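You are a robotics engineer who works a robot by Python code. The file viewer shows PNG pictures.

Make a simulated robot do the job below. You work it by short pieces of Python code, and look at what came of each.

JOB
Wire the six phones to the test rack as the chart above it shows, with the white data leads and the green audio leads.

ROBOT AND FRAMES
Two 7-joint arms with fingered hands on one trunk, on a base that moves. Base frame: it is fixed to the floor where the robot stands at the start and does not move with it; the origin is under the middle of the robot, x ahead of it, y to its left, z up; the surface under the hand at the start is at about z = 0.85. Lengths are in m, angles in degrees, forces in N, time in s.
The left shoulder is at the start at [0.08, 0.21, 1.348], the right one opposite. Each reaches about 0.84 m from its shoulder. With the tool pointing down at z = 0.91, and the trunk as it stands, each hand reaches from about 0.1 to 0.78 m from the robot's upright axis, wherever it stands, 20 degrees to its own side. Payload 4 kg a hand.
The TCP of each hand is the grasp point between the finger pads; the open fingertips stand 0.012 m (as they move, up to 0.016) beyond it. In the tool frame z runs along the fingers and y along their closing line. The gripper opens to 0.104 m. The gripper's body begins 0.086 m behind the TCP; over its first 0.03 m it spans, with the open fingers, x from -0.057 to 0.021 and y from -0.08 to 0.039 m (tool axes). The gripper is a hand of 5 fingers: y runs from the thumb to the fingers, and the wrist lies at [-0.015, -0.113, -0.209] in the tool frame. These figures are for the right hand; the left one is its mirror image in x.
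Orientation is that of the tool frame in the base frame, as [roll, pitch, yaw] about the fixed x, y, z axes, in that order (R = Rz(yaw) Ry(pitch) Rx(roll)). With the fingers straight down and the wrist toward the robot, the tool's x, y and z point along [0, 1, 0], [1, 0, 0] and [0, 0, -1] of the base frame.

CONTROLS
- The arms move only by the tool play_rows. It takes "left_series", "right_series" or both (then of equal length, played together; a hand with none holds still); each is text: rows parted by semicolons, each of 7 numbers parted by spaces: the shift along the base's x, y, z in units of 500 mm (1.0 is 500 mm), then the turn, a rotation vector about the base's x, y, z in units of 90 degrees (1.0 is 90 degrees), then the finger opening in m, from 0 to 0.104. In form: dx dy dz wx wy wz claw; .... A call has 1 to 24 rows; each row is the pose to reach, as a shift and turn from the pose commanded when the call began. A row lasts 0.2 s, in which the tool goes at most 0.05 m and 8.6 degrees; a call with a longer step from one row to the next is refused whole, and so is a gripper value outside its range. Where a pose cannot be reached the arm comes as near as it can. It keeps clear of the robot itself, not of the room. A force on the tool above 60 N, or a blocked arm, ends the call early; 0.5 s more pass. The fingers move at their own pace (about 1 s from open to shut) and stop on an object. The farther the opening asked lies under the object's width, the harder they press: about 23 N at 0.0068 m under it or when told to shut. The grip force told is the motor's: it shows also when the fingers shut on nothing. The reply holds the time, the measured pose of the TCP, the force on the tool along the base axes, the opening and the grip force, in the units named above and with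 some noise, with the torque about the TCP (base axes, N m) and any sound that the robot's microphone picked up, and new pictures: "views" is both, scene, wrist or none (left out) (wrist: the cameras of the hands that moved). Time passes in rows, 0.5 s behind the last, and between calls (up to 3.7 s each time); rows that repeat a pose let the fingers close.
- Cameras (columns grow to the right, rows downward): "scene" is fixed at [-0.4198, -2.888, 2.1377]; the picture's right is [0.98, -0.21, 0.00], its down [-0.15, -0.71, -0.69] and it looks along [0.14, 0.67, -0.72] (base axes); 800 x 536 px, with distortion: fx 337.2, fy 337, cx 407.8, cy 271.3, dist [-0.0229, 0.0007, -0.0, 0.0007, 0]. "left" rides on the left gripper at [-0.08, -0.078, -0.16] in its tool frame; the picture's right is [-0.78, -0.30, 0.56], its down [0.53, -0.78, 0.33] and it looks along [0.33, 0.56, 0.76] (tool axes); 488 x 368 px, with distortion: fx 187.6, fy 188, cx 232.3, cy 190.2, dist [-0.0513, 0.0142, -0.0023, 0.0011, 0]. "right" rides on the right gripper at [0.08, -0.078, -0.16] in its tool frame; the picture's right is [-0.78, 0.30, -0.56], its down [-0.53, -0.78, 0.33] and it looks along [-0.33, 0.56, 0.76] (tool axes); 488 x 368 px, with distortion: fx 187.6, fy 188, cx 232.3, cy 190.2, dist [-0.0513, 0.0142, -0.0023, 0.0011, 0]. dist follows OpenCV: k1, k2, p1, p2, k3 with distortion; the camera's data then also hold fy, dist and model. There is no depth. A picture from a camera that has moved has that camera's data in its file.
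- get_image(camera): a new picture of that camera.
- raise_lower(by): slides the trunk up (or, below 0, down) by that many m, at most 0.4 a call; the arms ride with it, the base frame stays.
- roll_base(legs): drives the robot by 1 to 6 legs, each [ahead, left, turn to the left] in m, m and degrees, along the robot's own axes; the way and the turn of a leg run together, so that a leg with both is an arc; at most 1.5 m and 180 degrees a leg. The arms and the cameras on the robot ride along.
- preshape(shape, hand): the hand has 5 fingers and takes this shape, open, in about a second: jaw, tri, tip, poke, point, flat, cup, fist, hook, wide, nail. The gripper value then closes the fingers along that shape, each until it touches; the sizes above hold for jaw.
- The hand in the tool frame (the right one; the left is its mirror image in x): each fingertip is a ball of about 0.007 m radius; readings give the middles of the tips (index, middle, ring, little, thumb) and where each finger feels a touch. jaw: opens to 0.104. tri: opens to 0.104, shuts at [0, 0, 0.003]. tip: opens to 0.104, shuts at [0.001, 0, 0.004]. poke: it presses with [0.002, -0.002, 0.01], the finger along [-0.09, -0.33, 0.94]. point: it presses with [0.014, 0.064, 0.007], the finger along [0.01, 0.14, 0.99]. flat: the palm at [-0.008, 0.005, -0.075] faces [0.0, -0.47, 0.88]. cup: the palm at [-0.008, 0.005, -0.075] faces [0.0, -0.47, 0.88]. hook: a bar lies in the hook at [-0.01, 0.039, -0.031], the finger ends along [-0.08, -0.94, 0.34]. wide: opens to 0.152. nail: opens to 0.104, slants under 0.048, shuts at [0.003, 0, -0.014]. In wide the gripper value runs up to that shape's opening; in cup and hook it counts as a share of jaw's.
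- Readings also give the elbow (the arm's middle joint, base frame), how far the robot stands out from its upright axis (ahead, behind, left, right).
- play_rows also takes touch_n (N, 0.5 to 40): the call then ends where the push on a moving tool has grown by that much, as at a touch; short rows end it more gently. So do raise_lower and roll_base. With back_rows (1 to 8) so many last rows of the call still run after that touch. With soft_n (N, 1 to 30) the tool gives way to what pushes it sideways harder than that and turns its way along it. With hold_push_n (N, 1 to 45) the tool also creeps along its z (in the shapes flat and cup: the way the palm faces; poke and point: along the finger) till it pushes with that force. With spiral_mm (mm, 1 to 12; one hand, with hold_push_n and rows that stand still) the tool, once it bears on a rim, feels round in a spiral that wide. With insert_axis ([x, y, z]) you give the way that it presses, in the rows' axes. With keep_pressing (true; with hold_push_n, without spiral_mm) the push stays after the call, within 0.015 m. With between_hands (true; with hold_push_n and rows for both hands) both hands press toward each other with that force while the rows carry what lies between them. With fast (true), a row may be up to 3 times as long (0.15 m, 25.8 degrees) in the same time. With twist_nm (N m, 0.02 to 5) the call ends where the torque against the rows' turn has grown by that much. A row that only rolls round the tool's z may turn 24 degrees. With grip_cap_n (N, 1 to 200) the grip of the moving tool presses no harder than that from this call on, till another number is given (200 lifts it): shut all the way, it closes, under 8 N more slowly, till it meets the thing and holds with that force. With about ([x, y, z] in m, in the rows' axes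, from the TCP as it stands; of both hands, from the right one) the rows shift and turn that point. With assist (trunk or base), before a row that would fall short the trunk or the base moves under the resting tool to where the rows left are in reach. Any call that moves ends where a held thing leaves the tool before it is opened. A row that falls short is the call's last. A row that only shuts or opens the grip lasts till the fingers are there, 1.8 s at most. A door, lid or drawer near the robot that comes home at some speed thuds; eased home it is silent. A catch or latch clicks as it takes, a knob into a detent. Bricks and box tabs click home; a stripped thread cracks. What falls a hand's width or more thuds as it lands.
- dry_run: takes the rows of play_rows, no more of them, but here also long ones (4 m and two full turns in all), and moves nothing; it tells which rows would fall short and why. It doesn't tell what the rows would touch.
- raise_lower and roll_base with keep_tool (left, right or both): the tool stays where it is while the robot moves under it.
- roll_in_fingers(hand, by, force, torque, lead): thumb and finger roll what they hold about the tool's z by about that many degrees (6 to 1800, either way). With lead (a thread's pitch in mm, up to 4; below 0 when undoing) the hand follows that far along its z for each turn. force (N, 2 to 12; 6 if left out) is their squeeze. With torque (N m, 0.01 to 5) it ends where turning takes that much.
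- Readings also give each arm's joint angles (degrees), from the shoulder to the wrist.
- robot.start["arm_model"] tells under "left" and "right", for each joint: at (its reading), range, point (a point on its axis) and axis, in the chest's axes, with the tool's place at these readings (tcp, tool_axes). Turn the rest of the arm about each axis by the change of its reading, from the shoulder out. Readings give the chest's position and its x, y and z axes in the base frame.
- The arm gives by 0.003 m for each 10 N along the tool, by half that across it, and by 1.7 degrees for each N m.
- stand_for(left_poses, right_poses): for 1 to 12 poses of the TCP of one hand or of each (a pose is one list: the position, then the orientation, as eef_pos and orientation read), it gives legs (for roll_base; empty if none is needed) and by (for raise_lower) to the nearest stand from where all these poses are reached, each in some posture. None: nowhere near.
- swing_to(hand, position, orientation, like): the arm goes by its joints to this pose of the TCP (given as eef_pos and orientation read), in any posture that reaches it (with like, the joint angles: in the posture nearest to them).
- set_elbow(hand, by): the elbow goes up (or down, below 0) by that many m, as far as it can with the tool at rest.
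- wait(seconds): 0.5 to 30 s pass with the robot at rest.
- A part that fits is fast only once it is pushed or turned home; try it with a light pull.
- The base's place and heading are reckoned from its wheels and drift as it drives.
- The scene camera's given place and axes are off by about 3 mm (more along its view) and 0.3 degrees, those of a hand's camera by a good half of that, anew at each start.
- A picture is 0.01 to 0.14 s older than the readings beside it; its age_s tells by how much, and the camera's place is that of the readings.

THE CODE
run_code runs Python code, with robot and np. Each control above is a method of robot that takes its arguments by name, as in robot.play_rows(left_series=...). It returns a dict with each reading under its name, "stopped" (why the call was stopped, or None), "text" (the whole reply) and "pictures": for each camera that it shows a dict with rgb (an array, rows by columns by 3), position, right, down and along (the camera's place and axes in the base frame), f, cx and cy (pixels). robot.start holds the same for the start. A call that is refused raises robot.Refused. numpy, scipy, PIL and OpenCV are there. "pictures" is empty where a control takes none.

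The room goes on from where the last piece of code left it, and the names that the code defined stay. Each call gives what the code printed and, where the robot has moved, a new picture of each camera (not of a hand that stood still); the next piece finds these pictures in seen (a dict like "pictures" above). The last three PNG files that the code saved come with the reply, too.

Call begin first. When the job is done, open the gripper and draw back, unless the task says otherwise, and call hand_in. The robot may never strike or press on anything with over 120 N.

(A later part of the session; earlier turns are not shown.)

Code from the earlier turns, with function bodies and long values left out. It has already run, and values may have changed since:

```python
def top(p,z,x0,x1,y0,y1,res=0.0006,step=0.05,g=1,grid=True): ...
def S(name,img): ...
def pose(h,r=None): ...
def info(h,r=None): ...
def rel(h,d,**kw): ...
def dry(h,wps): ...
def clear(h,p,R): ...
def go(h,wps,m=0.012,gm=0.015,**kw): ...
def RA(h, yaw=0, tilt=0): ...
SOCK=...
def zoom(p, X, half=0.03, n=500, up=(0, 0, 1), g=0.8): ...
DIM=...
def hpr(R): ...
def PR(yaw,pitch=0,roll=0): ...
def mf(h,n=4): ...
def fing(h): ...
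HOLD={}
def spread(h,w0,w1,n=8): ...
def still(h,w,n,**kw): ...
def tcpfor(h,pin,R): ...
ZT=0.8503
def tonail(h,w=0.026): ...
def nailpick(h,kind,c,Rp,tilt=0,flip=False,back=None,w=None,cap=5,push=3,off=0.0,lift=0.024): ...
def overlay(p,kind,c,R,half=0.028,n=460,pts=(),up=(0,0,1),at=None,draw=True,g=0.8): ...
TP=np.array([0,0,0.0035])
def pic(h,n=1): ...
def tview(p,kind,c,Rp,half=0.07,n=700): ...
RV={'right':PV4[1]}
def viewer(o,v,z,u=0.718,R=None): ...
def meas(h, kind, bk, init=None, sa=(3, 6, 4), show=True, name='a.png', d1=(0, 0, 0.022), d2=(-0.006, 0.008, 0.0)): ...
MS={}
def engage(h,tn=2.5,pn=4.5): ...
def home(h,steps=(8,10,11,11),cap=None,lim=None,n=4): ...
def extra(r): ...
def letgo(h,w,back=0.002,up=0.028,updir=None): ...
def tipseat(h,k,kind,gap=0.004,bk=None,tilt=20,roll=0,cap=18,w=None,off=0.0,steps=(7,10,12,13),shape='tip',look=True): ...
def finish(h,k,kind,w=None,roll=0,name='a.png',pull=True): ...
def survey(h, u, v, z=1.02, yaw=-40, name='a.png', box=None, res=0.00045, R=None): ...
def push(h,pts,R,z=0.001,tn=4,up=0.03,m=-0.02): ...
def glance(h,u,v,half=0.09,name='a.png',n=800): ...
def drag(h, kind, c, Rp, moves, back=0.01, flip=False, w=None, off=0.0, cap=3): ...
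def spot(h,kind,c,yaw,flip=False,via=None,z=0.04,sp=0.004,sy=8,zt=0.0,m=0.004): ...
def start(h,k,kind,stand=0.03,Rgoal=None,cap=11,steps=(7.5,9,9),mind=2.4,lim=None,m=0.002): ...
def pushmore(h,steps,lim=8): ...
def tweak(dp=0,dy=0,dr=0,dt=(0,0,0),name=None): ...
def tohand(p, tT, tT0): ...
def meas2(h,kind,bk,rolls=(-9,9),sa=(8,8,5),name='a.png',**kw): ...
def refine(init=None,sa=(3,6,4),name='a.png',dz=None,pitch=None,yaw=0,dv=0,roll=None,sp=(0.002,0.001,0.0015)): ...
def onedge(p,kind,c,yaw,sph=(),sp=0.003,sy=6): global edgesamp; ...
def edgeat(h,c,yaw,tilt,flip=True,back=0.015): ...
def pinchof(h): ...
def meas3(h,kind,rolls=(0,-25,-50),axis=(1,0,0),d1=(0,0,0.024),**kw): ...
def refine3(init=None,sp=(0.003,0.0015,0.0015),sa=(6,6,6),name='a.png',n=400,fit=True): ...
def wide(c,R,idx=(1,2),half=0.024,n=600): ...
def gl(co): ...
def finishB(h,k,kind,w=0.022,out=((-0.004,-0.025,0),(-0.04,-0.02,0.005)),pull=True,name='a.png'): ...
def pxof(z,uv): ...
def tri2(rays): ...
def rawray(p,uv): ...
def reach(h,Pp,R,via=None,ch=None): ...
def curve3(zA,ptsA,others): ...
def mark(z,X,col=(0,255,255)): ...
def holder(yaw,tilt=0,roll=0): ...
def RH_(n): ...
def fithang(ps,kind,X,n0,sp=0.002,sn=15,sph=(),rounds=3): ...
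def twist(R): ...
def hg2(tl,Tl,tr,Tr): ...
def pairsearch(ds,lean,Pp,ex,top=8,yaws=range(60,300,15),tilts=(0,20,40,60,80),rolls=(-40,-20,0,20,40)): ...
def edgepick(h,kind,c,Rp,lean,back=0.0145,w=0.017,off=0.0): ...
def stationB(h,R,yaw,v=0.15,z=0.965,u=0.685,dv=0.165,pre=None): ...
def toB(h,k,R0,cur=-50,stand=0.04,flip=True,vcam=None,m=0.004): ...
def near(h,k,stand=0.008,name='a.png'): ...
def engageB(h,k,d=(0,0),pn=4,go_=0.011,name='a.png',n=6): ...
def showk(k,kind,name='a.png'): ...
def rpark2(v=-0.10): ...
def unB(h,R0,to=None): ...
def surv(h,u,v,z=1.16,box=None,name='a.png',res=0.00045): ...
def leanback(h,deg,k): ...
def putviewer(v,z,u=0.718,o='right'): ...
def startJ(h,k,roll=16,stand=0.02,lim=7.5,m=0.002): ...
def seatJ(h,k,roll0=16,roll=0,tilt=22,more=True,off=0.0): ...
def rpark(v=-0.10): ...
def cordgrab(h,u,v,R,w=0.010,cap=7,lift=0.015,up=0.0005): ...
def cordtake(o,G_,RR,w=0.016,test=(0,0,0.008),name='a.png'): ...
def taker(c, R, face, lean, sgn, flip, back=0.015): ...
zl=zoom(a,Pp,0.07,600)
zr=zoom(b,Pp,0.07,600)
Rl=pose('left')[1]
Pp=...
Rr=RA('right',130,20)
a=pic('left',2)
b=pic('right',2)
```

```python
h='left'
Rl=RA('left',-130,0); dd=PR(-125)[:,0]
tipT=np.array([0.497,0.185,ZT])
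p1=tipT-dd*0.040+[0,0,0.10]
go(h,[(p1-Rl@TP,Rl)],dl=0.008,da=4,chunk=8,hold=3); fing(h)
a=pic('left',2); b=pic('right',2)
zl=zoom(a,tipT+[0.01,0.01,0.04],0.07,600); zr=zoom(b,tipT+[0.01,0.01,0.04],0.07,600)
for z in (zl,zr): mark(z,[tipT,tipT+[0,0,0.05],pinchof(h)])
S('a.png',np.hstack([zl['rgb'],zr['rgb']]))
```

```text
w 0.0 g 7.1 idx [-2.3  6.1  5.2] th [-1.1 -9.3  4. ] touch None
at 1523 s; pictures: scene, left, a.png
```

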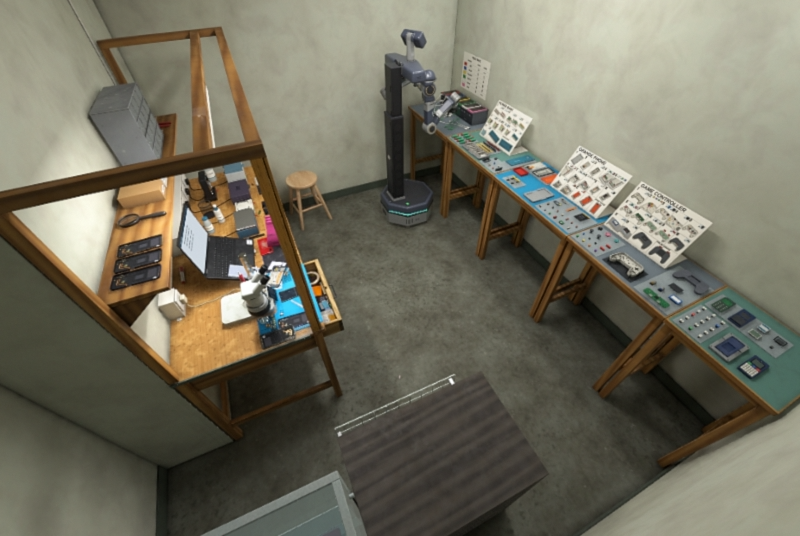

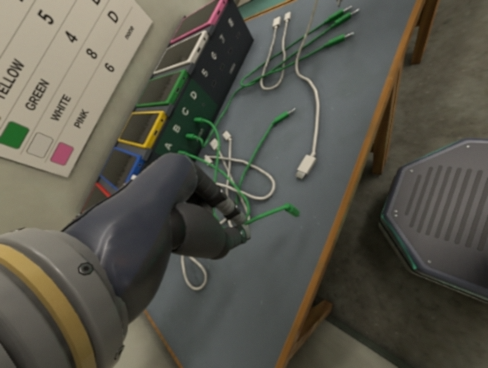

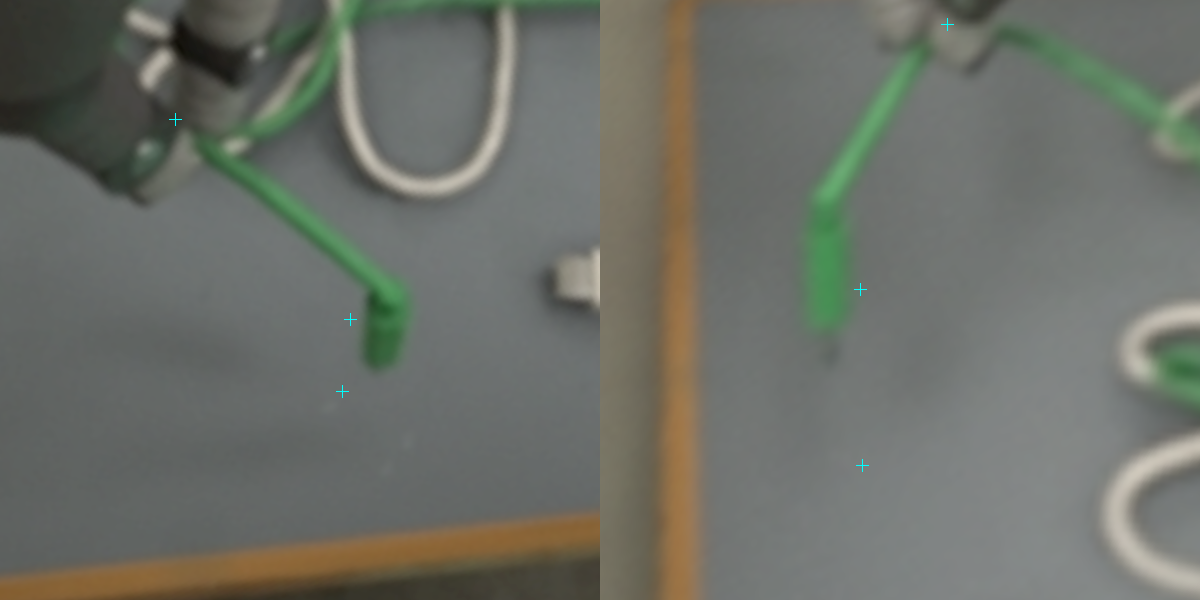

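```python
p0=pinchof(h); bk=-PR(-118)[:,0]
wp=[p0+[0.004,0,-0.026],p0+[0.004,0,-0.034]+bk*0.012,p0+[0.004,0,-0.050]+bk*0.032,p0+[0.004,0,-0.070]+bk*0.048,p0+[0.004,0,-0.088]+bk*0.058]
print(wp[-1]-[0,0,ZT])
go(h,[(x-Rl@TP,Rl) for x in wp],dl=0.005,chunk=8,hold=2,m=0.002); fing(h); print(mf(h,3))
a=pic('left',2); i1=top(a,ZT+0.005,0.44,0.66,0.10,0.36,0.0004,0.02,g=0.8,grid=False)
spread(h,0.0,0.014,6); rel(h,[0,0,0.04],dl=0.008,hold=2)
a=pic('left',2); i2=top(a,ZT+0.005,0.44,0.66,0.10,0.36,0.0004,0.02,g=0.8,grid=False)
S('a.png',np.hstack([i1,i2]))
```

```text
[0.5511 0.2679 0.0117]
  w 0.0 g 7.3 idx [-2.3  6.1  5.2] th [-1.1 -9.3  4. ] touch None
[ 0.15 -0.3   0.24]
at 1534 s; pictures: scene, left, a.png
```

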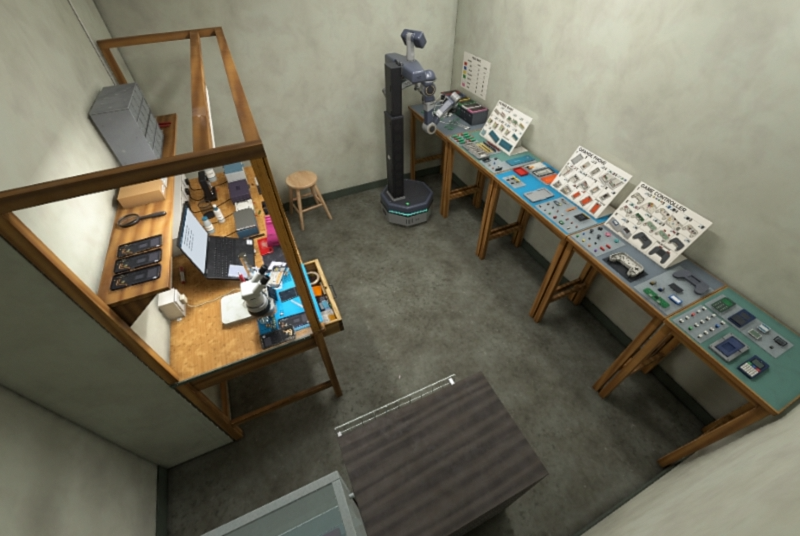

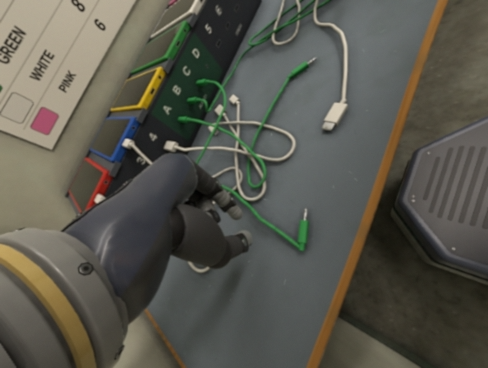

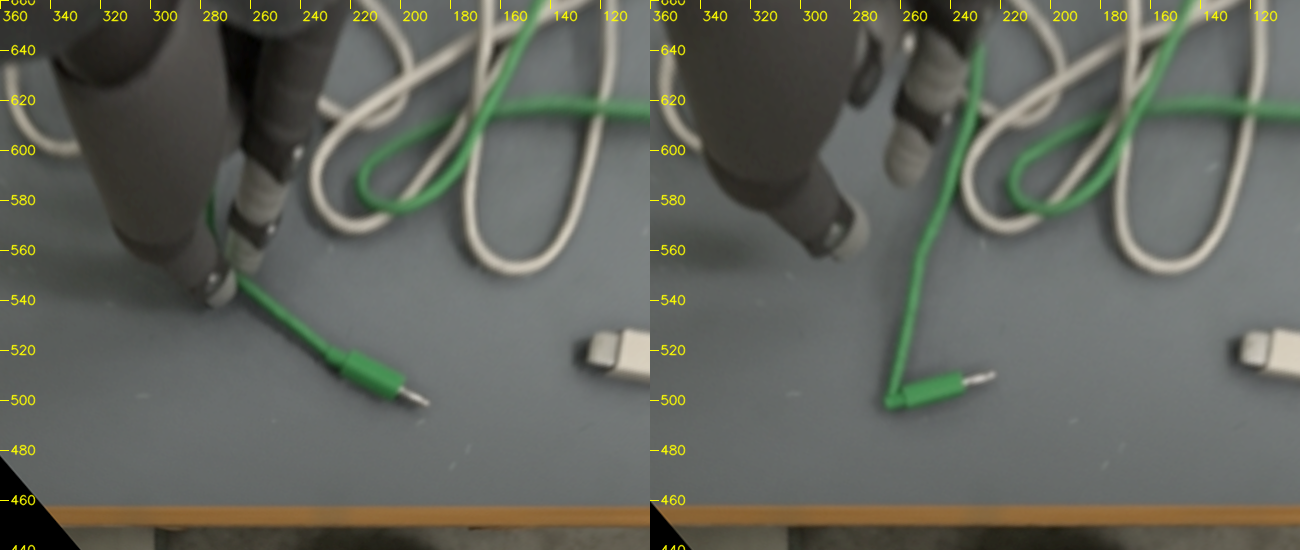

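```python
p,c,Rp=spot(h,'J',np.array([0.508,0.236,ZT+0.0046]),-76); print(c,hpr(Rp))
i1=tview(p,'J',c,Rp,0.06,500)
c2,R2=drag(h,'J',c,Rp,[(-0.008,-0.018,-22),(-0.020,-0.036,-52)],back=0.008,w=0.014)
p,c,Rp=spot(h,'J',c2,hpr(R2)[0],sp=0.006,sy=15); print(c,hpr(Rp)); info(h)
S('a.png',np.hstack([i1,tview(p,'J',c,Rp,0.06,500)]))
```

```text
J front [506.9 236.8 854.7] ypr [-75.3  -0.   -0.1] n [50] rms [0.12] sd [0.3 0.3 0.6 1.4 1.4 1. ] 
[0.5069 0.2368 0.8547] [-75.3  -0.   -0.1]
STOPPED stopped in row 14 (left hand): the force on the tool changed by as much as was asked; the commanded pose now lies on the row's line, as far along as the tool got
down: z 0.8632 dz 0.9 dxy [-0.4 -0.3] F [-0.19 -0.23 -0.08]
  w 0.0149 g 0.1 idx [-0.6 13.8  4.3] th [  0.3 -15.3   2.4] touch None
  w 0.0002 g 3.0 idx [-0.8  8.   5.2] th [ 0.2 -9.6  3.1] touch [[-0.0013, 0.0033, 0.0055], None, None, None, [-0.0009, -0.0048, 0.0062]]
  w 0.0027 g 2.5 idx [-0.6  6.6  4.1] th [  0.  -10.8   2.6] touch [[-0.0012, 0.0014, 0.0056], None, None, None, [-0.0003, -0.0047, 0.0061]]
[ 0.13 -0.06  2.33]
J front [478.4 202.3 854.9] ypr [-123.6    0.1   -0.1] n [50] rms [0.11] sd [0.3 0.3 0.6 1.4 1.4 1. ] 
[0.4784 0.2023 0.8549] [-123.6    0.1   -0.1]
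left p [0.5016 0.232  0.9021] x [ 0.6  0.8 -0. ] z [-0. -0. -1.] F [ 0.1 -0.4  0. ] T [0.01 0.01 0.01] w 0.0186 g 0.1 
   q [-58.9, -49.4, 75.9, 111.2, 73.8, -67.0, -47.2] elb [0.122 0.296 1.076] stop None
at 1552 s; pictures: scene, left, a.png
```

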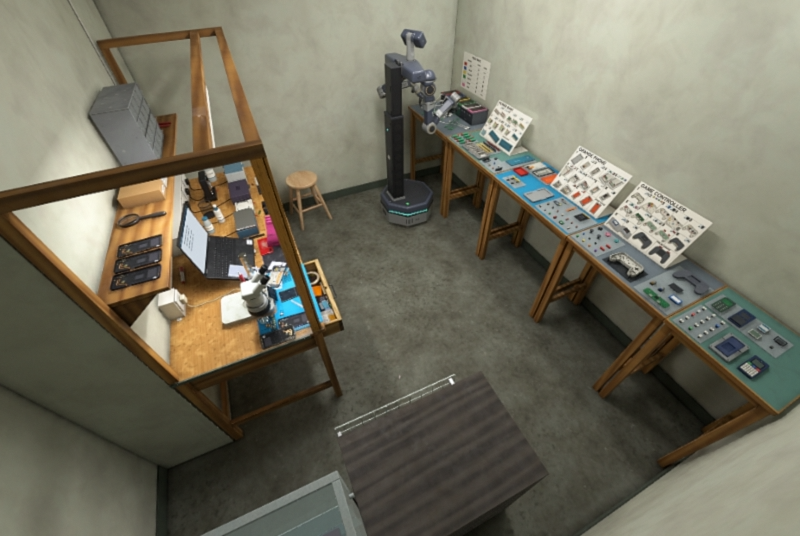

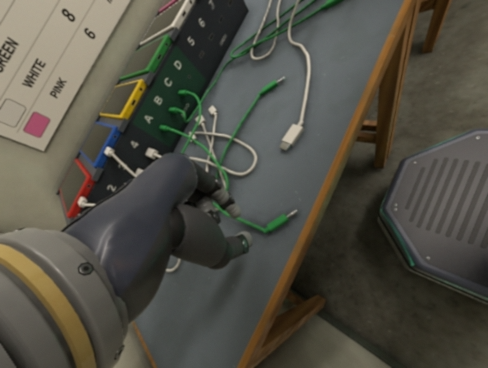

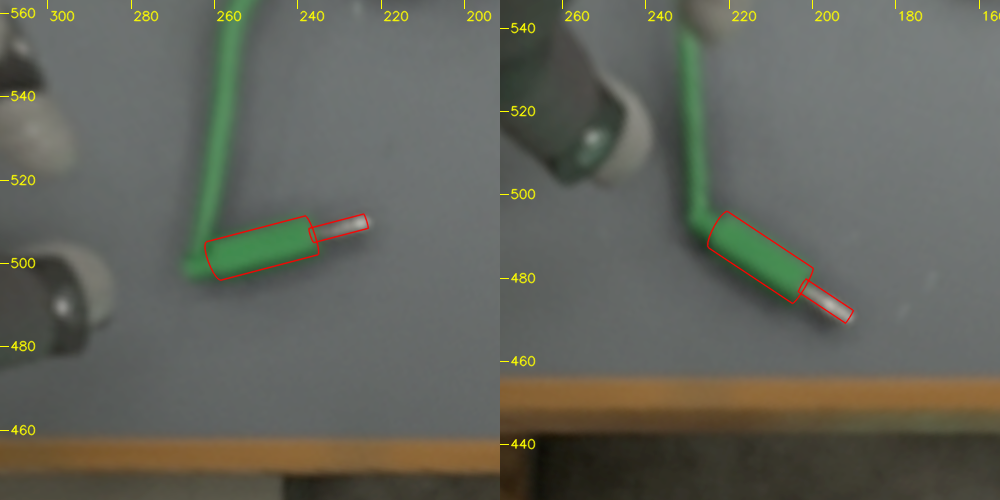

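```python
MS['G2']=(c,Rp)
Rr=RA('right',112,10)
go('right',[(np.array([0.553,-0.157,ZT+0.065])-Rr@TP,Rr)],dl=0.008,da=4,chunk=8,hold=2); fing('right')
a=pic('left',2); b=pic('right',2); X=np.array([0.55,-0.14,ZT+0.03])
zl=zoom(a,X,0.09,600); zr=zoom(b,X,0.09,600)
S('a.png',np.hstack([zl['rgb'],zr['rgb']]))
```

```text
w 0.0001 g 7.2 idx [1.5 5.7 5.1] th [-0.8 -5.9  3.5] touch None
at 1554 s; pictures: scene, right, a.png
```

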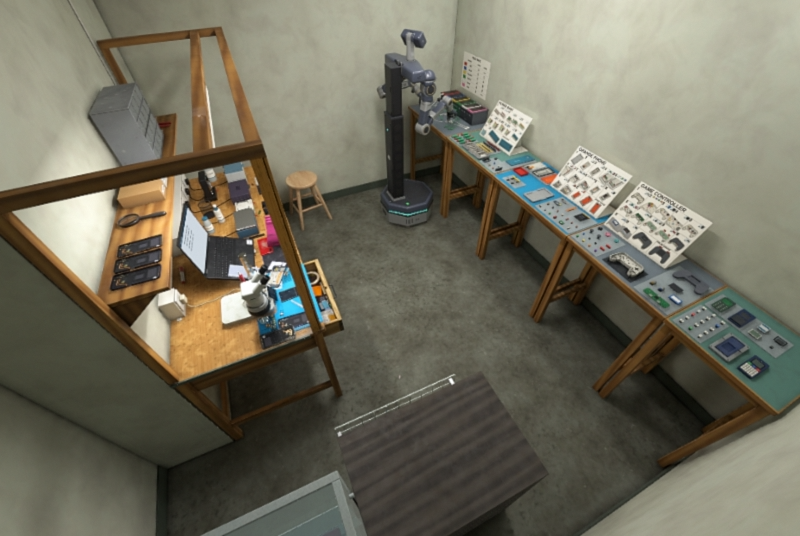

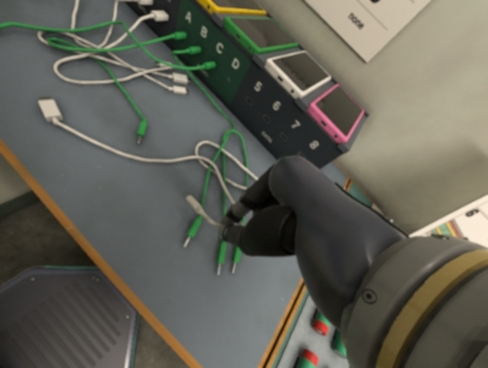

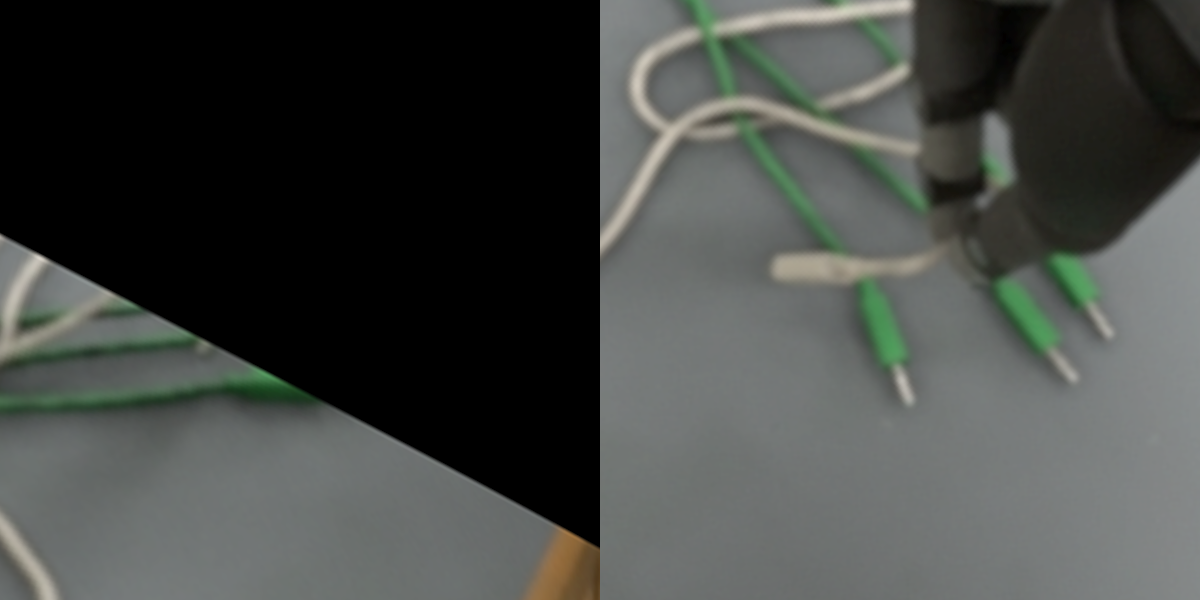

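```python
go('left',[(pose('left')[0]+[0,0,0.03],RA('left',-150,0))],chunk=6,hold=1)
go('right',[(np.array([0.556,-0.160,ZT+0.040])-Rr@TP,Rr),(np.array([0.556,-0.163,ZT+0.020])-Rr@TP,RA('right',108,5))],dl=0.004,da=4,chunk=12,hold=2,m=0.004); fing('right'); print(mf('right',3))
a=pic('left',2); b=pic('right',2); X=np.array([0.55,-0.14,ZT+0.01])
zl=zoom(a,X,0.08,600); zr=zoom(b,X,0.08,600)
S('a.png',np.hstack([zl['rgb'],zr['rgb']]))
```

```text
w 0.0001 g 7.2 idx [1.5 5.7 5.1] th [-0.8 -5.9  3.5] touch None
[-0.16  0.15 -0.32]
at 1560 s; pictures: scene, right, left, a.png
```

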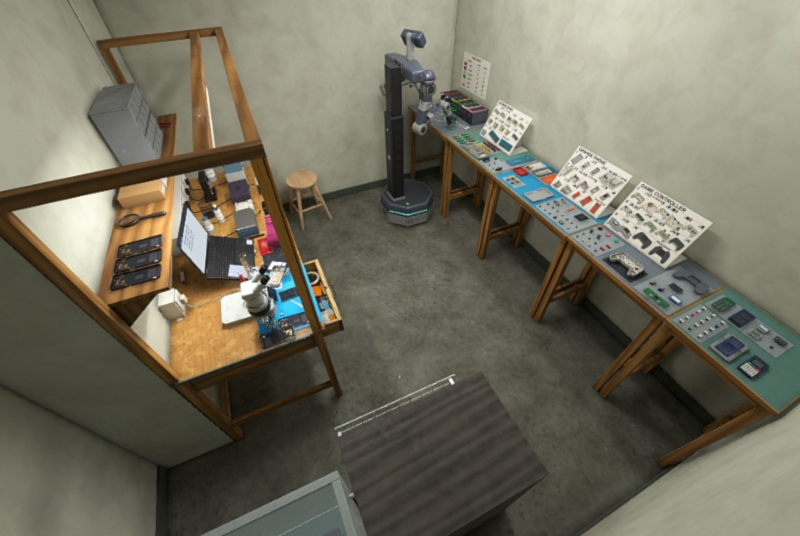

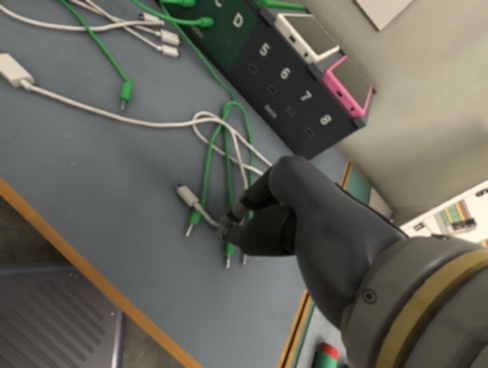

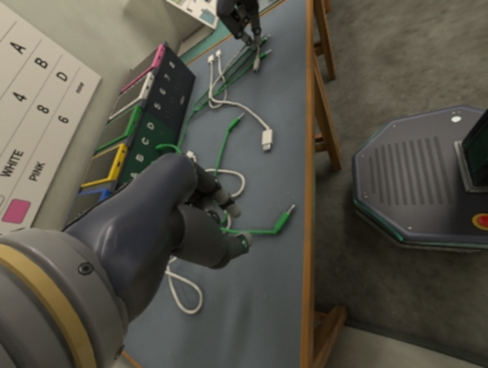

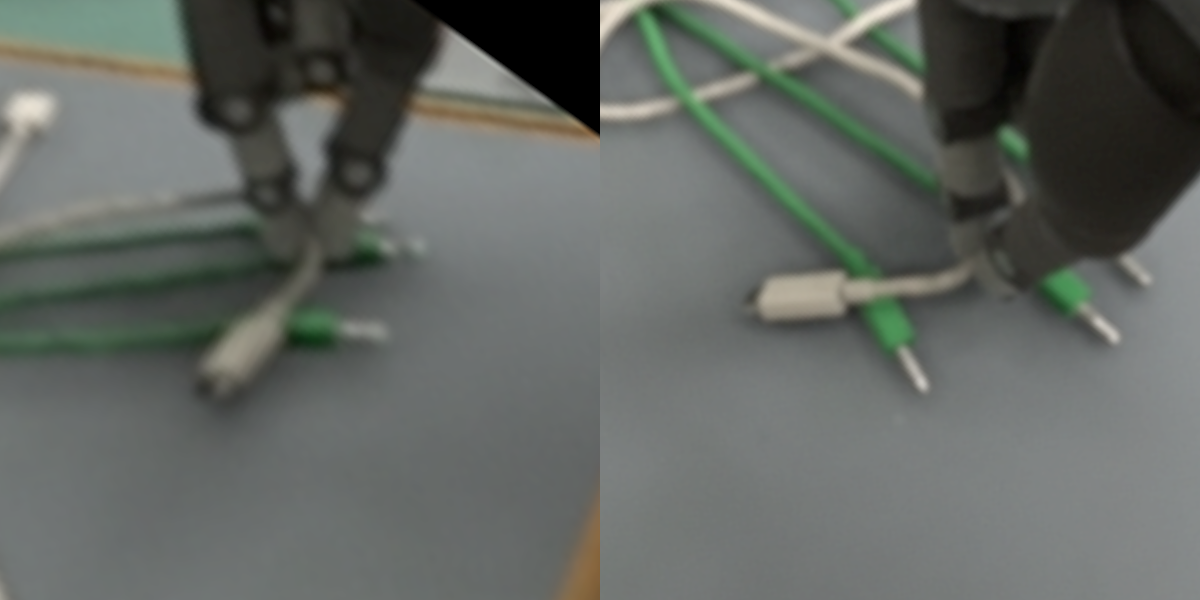

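```python
rel('right',[0,0,-0.005],dl=0.002,hold=1)
spread('right',0.0,0.014,7); rel('right',[0,0,0.04],dl=0.008,hold=2); fing('right')
a=pic('left',2); b=pic('right',2); X=np.array([0.55,-0.14,ZT+0.01])
S('a.png',np.hstack([zoom(a,X,0.09,600)['rgb'],top(b,ZT+0.008,0.46,0.70,-0.28,0.0,0.0004,0.02,g=0.8,grid=False)]))
```

```text
w 0.012 g 0.2 idx [ 0.9 12.9  4.2] th [ -0.4 -13.9   3.5] touch None
at 1565 s; pictures: scene, right, a.png
```

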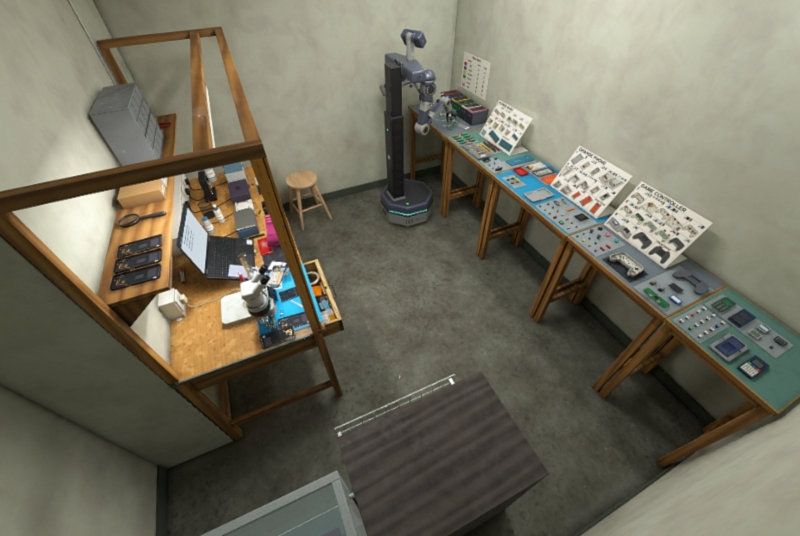

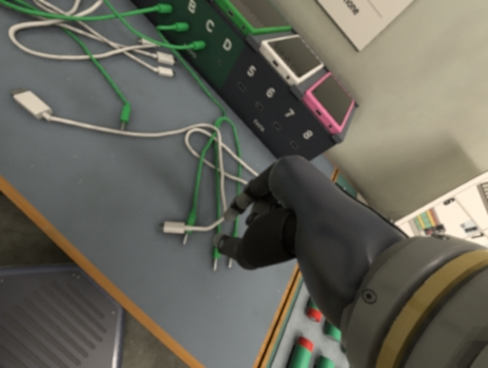

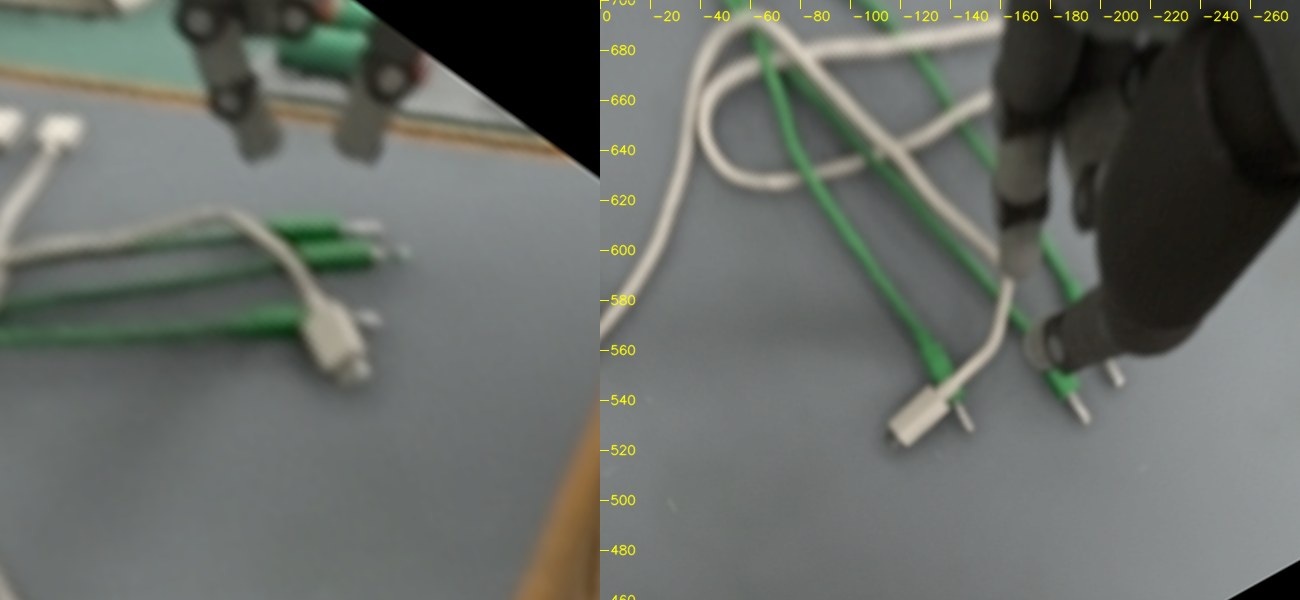

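```python
go('right',[(np.array([0.55,-0.14,1.0]),RA('right',112,25)),([0.54,-0.10,1.05],RV['right'])],chunk=8,hold=1); info('right')
h='left'; c,Rp=MS['G2']
tonail(h,0.020)
p,c,Rp=spot(h,'J',c,hpr(Rp)[0]); i1=tview(p,'J',c,Rp,0.06,500)
nailpick(h,'J',c,Rp,back=0.017)
still(h,0,2,grip_cap_n=8); fing(h)
a=pic(h,2); t,T=pose(h)
S('a.png',np.hstack([i1,overlay(a,'J',t+T@HOLD[h][1],T@HOLD[h][2],0.03,500)]))
```

```text
right p [ 0.5408 -0.1014  1.0503] x [0.99 0.14 0.05] z [-0.14  0.83  0.54] F [0.8 0.2 0.5] T [-0.01  0.    0.  ] w 0.012 g 0.0 
   q [2.5, 6.2, 2.3, 91.9, 87.1, -103.5, 94.4] elb [ 0.264 -0.31   0.972] stop None
J front [479.1 202.  854.7] ypr [-124.    -0.3   -0.3] n [55] rms [0.12] sd [0.3 0.3 0.6 1.4 1.4 0.9] 
STOPPED stopped in row 12 (left hand): the force on the tool changed by as much as was asked; the commanded pose now lies on the row's line, as far along as the tool got
touch at [-0.4 -0.1  0.5]
None [-0.5 -0.3  0.6] [0.57, 0.14, 3.3]
  w 0.0192 g 0.1 idx [ -2.9  16.3 -14.1] th [ -1.6 -17.5 -15. ] touch [[-0.006, 0.012, -0.0073], None, None, None, None]
None [-0.4 -0.4 -0.5] [0.96, -0.39, 2.76]
  w 0.0074 g 5.2 idx [ -4.7   8.7 -14.7] th [ -3.  -11.8 -16.5] touch [[-0.0054, 0.0086, -0.0106], None, None, None, [-0.0033, -0.0059, -0.0141]]
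  w 0.0059 g 4.7 idx [ -4.1   8.4 -14. ] th [ -3.1 -10.8 -16. ] touch [[-0.0032, 0.0033, -0.0122], None, None, None, [-0.0028, -0.0055, -0.0138]]
  w 0.0045 g 7.9 idx [ -3.9   7.6 -13.9] th [ -2.5 -10.  -15.5] touch [[-0.0012, 0.0047, -0.0116], None, None, None, [-0.0022, -0.0047, -0.0135]]
at 1588 s; pictures: scene, right, left, a.png
```

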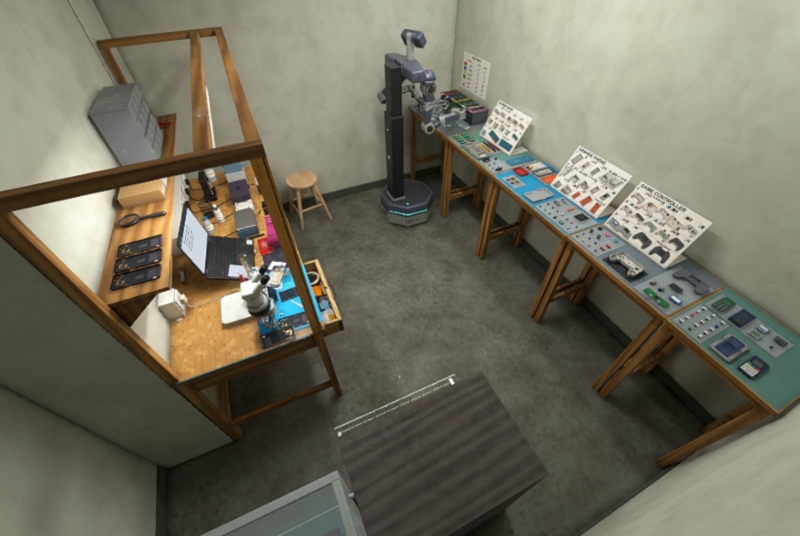

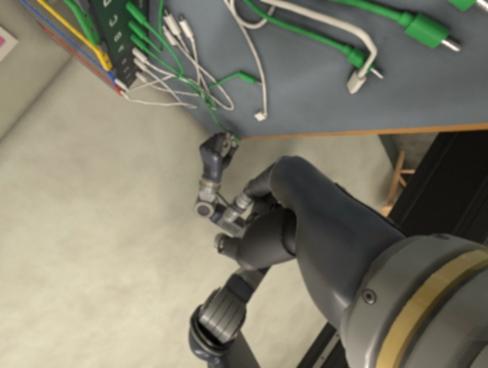

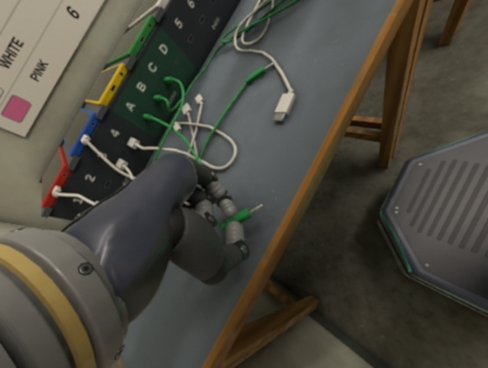

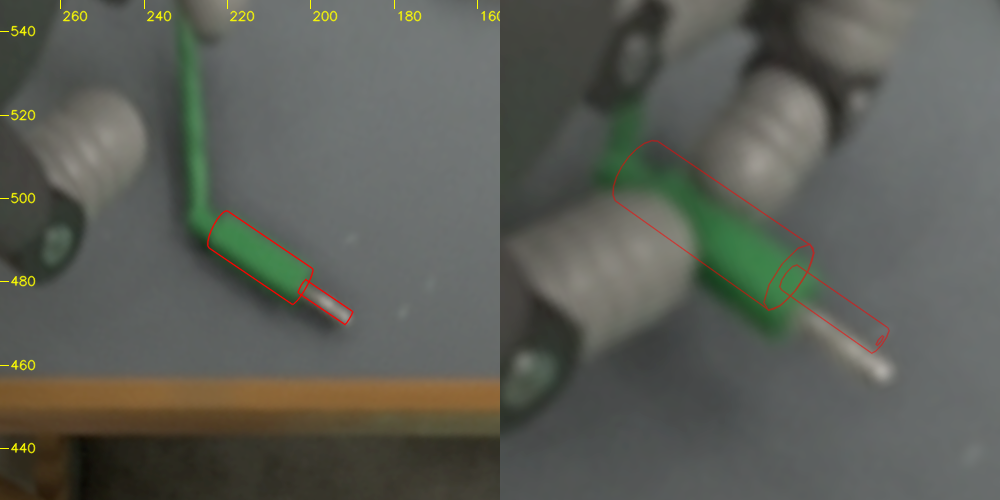

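```python
k='Ablue'; v=SOCK[k][1]
R1=RA(h,-100,0); R2=RA(h,-50,2); R3=RA(h,0,4)
go(h,[(tcpfor(h,[0.52,0.19,0.93],R1),R1),(tcpfor(h,[0.61,0.17,0.965],R2),R2),(tcpfor(h,[0.695,v-0.007,0.958],R3),R3)],m=0.004,gm=0.01,dl=0.015,da=5,chunk=8,hold=1); fing(h); info(h); print(mf(h,3))
putviewer(v-0.17,0.955)
meas(h,'J',0.018,sa=(1,8,8))
```

```text
w 0.0036 g 7.7 idx [ -3.9   7.7 -12.9] th [ -2.  -10.4 -15.6] touch [[-0.0011, 0.0035, -0.0102], None, None, None, [-0.0019, -0.0053, -0.0121]]
left p [0.6936 0.1959 0.9415] x [-1.    0.01 -0.06] z [ 0.06 -0.   -1.  ] F [-1.1  0.6 -0.3] T [-0.03  0.02 -0.01] w 0.0036 g 7.7 
   q [-37.2, 43.5, 54.6, 82.5, -69.1, -89.6, 65.7] elb [ 0.398 -0.023  1.045] stop None
[ 0.03 -0.12  0.12]
locate left 0 57 shift [ 0.38 -0.71  0.47] rot [0.03 0.04 0.03] med 0.19
locate right 2 0 shift [ 0.3  -0.27 -0.03] rot [-0.02 -0.02 -0.02] med 0.23
J tip [728.7 192.5 950.1] hpr [-3.8 -4.4  0.2] sd [0.12 0.18 0.08 0.88 0.5  0.82] noise [5.2, 3.3] {}
  rel. to pinch (mm) [17.8  0.7 -5.4] in hand [-3.8 -8.  -0.1] cam-read [1.2 0.  0.6]
at 1603 s; pictures: scene, right, left, a.png
```

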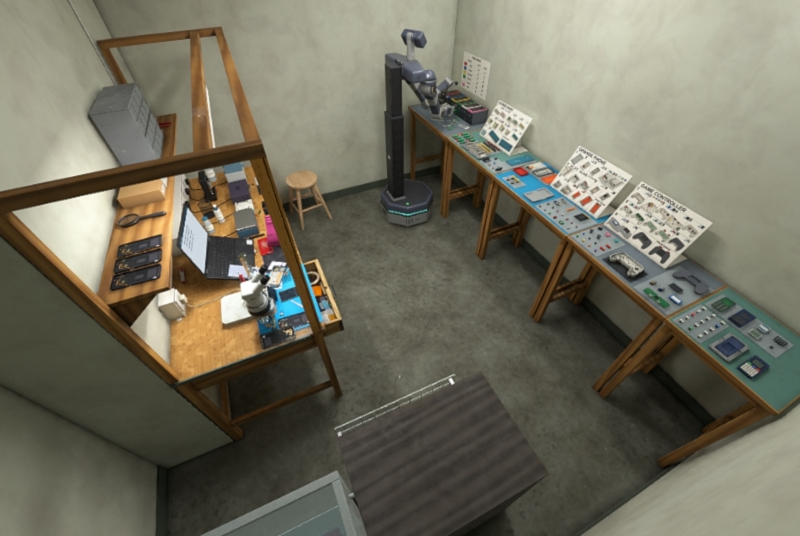

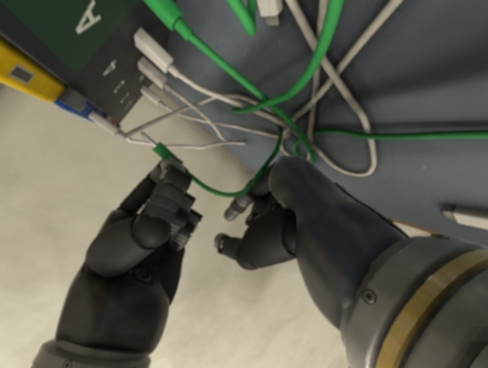

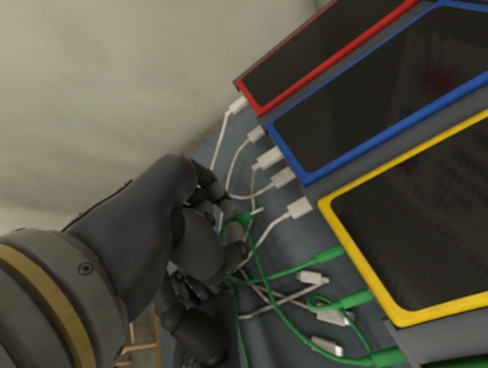

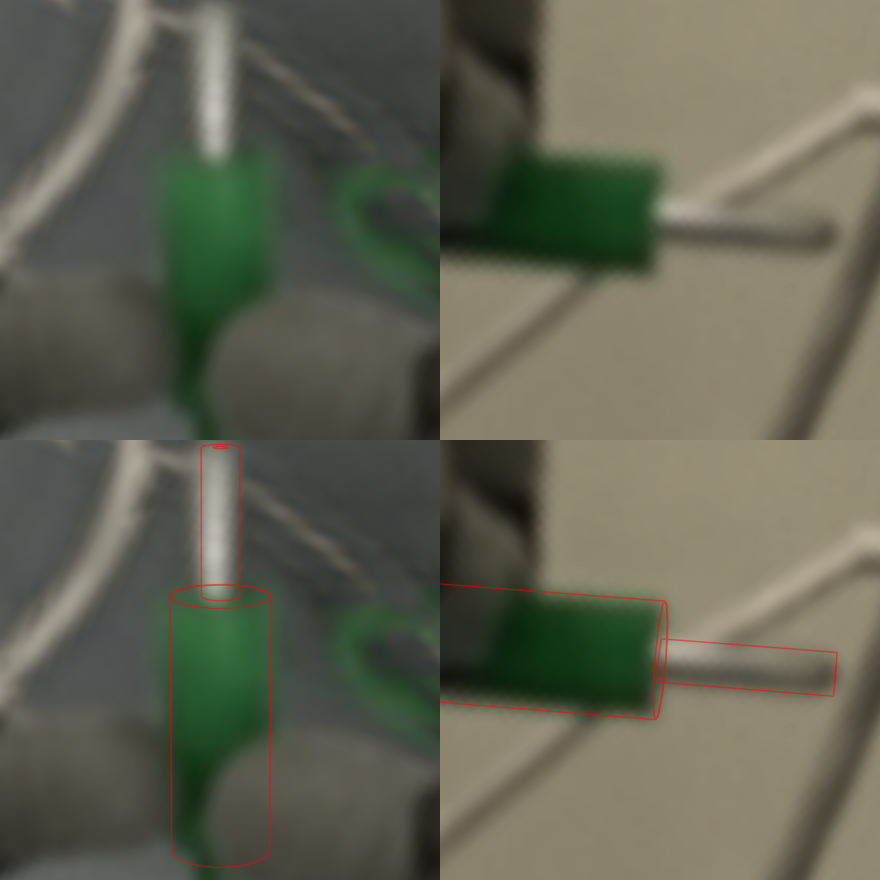

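```python
tweak(dt=(0,-0.3,0))
kind_,cl,Rl=HOLD[h]; Tg=PR(0.1,0,25)@Rl.T; tipl=cl+Rl[:,0]*DIM['J']['l']
for st in (0.02,-0.008):
    tg=SOCK[k]-[st,0,0]-Tg@tipl; print(st,clear(h,tg,Tg),hg2(tg,Tg,*pose('right')))
print(dry(h,[(tg,Tg)]))
for zc,dv in ((0.955,0.17),(0.945,0.19),(0.94,0.21)):
    pv,Rv=viewer('right',v-dv,zc); print(zc,dv,hg2(tg,Tg,pv,Rv),clear('right',pv,Rv))
```

```text
0.02 (np.float64(0.037), np.int64(3), 'rack') (np.float64(0.02933056199081322), np.int64(6), np.int64(1))
-0.008 (np.float64(0.009), np.int64(3), 'rack') (np.float64(0.04520016154123681), np.int64(11), np.int64(12))
every row is in reach
left fingertips at the last pose, as now bent (base frame): [[0.683, 0.364, 0.968], [0.67, 0.332, 1.003], [0.655, 0.324, 1.005], [0.644, 0.318, 1.007], [0.685, 0.346, 0.962]]
0.955 0.17 (np.float64(0.0449757592567383), np.int64(11), np.int64(12)) (np.float64(0.01), np.int64(12), 'rack')
0.945 0.19 (np.float64(0.062483335789273564), np.int64(12), np.int64(12)) (np.float64(0.01), np.int64(12), 'rack')
0.94 0.21 (np.float64(0.06663834739684517), np.int64(10), np.int64(3)) (np.float64(0.01), np.int64(12), 'rack')
at 1603 s; pictures: scene
```

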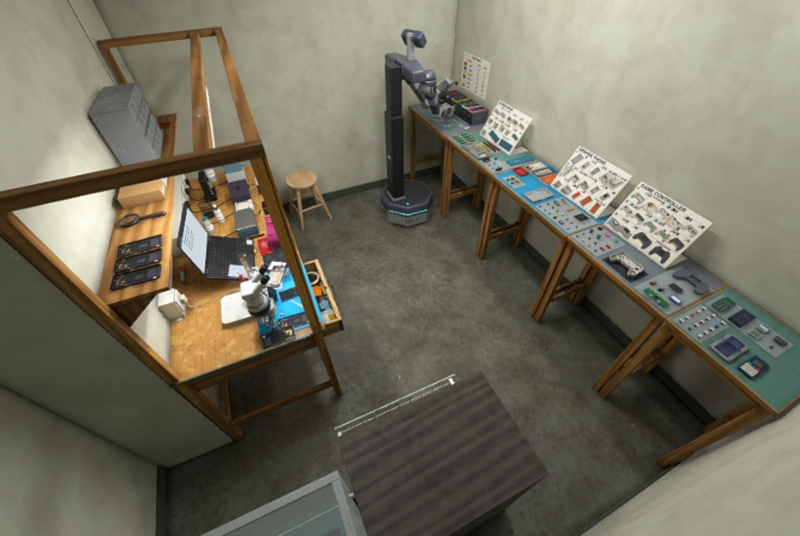

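```python
D=startJ(h,k,roll=25); info(h)
```

```text
tip error [ 0.5  1.4 -0.8] hpr [-0.1  0.2  0.2] hand [-0.  9. 25.] own shift [(np.float64(-0.2), np.float64(-0.4), 0.99), (np.float64(0.1), np.float64(-0.3), 0.98)]
tip error [ 0.6 -0.7 -0.7] hpr [-0.1  0.3  0.2] hand [-0.1  9.1 25. ] own shift [(np.float64(-0.1), np.float64(-0.4), 0.99), (np.float64(0.1), np.float64(-0.3), 0.98)]
  w 0.0036 g 8.1 idx [ -4.4   8.1 -13.8] th [ -2.4 -10.9 -14.2] touch [[-0.001, 0.0034, -0.0102], None, None, None, [-0.0016, -0.0044, -0.0125]]
before [-3.6 -0.2  0.3]
STOPPED stopped in row 13 (left hand): the force on the tool changed by as much as was asked; the commanded pose now lies on the row's line, as far along as the tool got
touch [ 4.3 -0.7  0.3] {}
push [ 5.5 -0.5  0.4] [-2.1 -0.7  0.2] {}
  w 0.0032 g 8.0 idx [ -4.4   6.4 -14.5] th [ -1.9 -11.1 -14.7] touch [[-0.0018, 0.0033, -0.0095], None, None, None, [-0.0015, -0.0063, -0.0127]]
4.5 None [ 6.7 -0.2  0.2] [-3.  -0.1  0.2] {}
  w 0.0029 g 7.7 idx [ -4.4   6.4 -14.5] th [ -1.9 -11.1 -14.7] touch [[-0.0014, 0.0026, -0.0102], None, None, None, [-0.0022, -0.0062, -0.0106]]
depth [ 6.7 -0.2  0.2] (np.float64(0.011), np.int64(3), 'rack')
left p [0.7422 0.2062 0.9538] x [-0.99 -0.   -0.16] z [ 0.14  0.42 -0.89] F [-2.3 -0.4 -0.8] T [-0.01  0.   -0.04] w 0.0029 g 7.7 
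   q [-34.9, 43.4, 45.0, 63.2, -90.8, -85.1, 90.8] elb [ 0.407 -0.017  1.042] stop None
at 1613 s; pictures: scene, left, a.png
```

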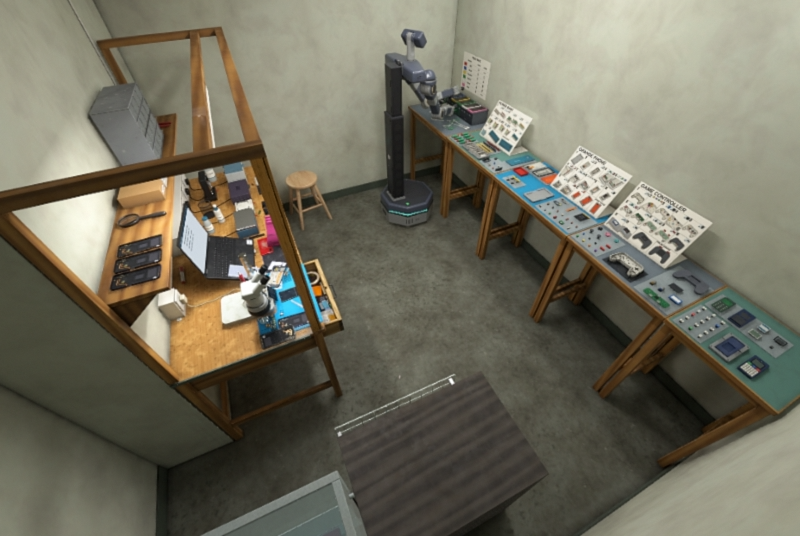

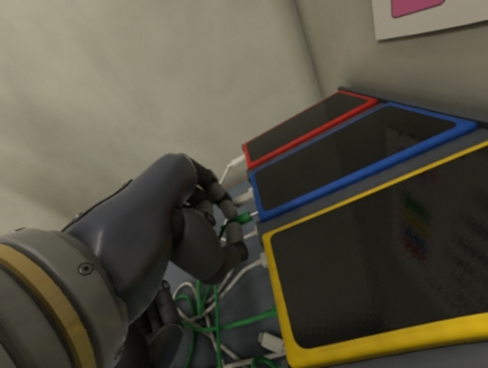

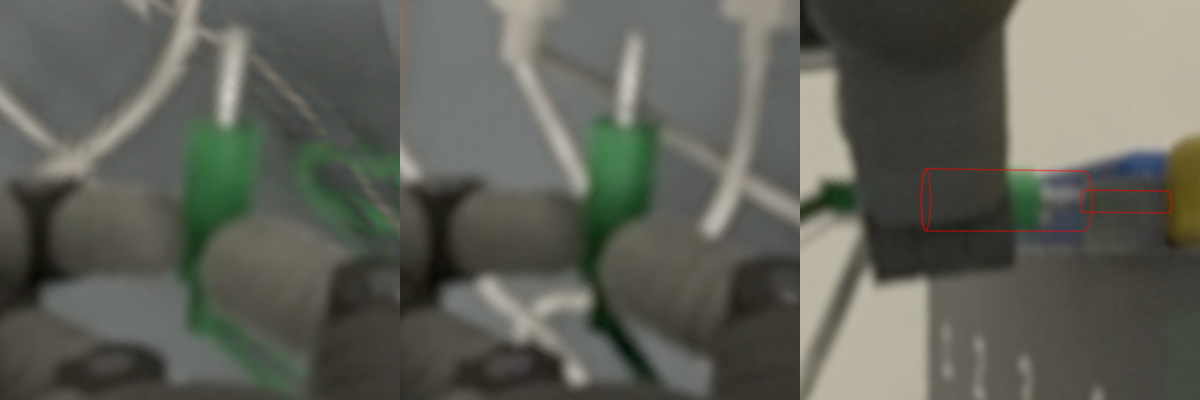

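```python
ok=seatJ(h,k,roll0=25,roll=30,tilt=22); print(ok); info(h)
```

```text
6 None [ 8.3 -0.2 -0.4] [-2.5 -0.3 -0.2] {}
  w 0.0035 g 7.7 idx [ -4.4   6.4 -14.5] th [ -3.2 -11.3 -15.1] touch [[-0.0019, 0.0031, -0.0092], None, None, None, [-0.0044, -0.0061, -0.0108]]
F [-1.2  -0.86  0.18]
  w 0.0148 g 0.0 idx [ -2.9  14.7 -13.2] th [ -3.4 -15.7 -15. ] touch None
hand error [ 1.5 -0.7  1.4]
  w 0.0006 g 5.2 idx [-1.   9.6  6. ] th [  0.4 -10.7   2.3] touch [[-0.0008, 0.0046, 0.0041], None, None, None, [0.0003, -0.0058, 0.0037]]
  w 0.0005 g 22.5 idx [-0.8  7.5  4.4] th [ 0.1 -9.1  2.9] touch [[-0.0014, 0.0048, 0.0037], None, None, None, [0.0005, -0.004, 0.0025]]
7 None [ 0.4 -0.5  0.9] [-3.8  1.6 -0.1] {}
11 None [ 1.4 -0.2  1. ] [-8.2  0.8 -0.2] {}
13 None [2.8 0.3 0.3] [-10.5   0.5  -0.1] {}
14 None [ 5.1 -0.6 -0.5] [-12.   -0.1  -0. ] {}
15 None [ 7.4 -0.1  0.4] [-9.7  0.4  0.2] {'heard': 'snap'}
  w 0.0001 g 23.3 idx [-0.9  7.8  4.1] th [ 0.6 -8.8  3.2] touch [[-0.0011, 0.0029, 0.0037], None, None, None, [-0.0002, -0.0039, 0.0015]]
pull [-3.7 -1.9 -0.8] [-1.3  1.2  0.1] {}
{}
['4', '3', '1', 'Dblue', 'Dred', 'A', 'B', 'C', 'Ablue']
True
left p [0.7059 0.1772 1.0073] x [-0.92  0.19 -0.33] z [ 0.38  0.46 -0.8 ] F [ 0.3 -0.2  0.5] T [-0.07 -0.    0.03] w 0.0181 g 0.0 
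   q [-48.6, 29.0, 41.7, 87.2, -86.5, -83.6, 88.3] elb [0.333 0.002 1.002] stop None
at 1644 s; pictures: scene, left, a.png
```

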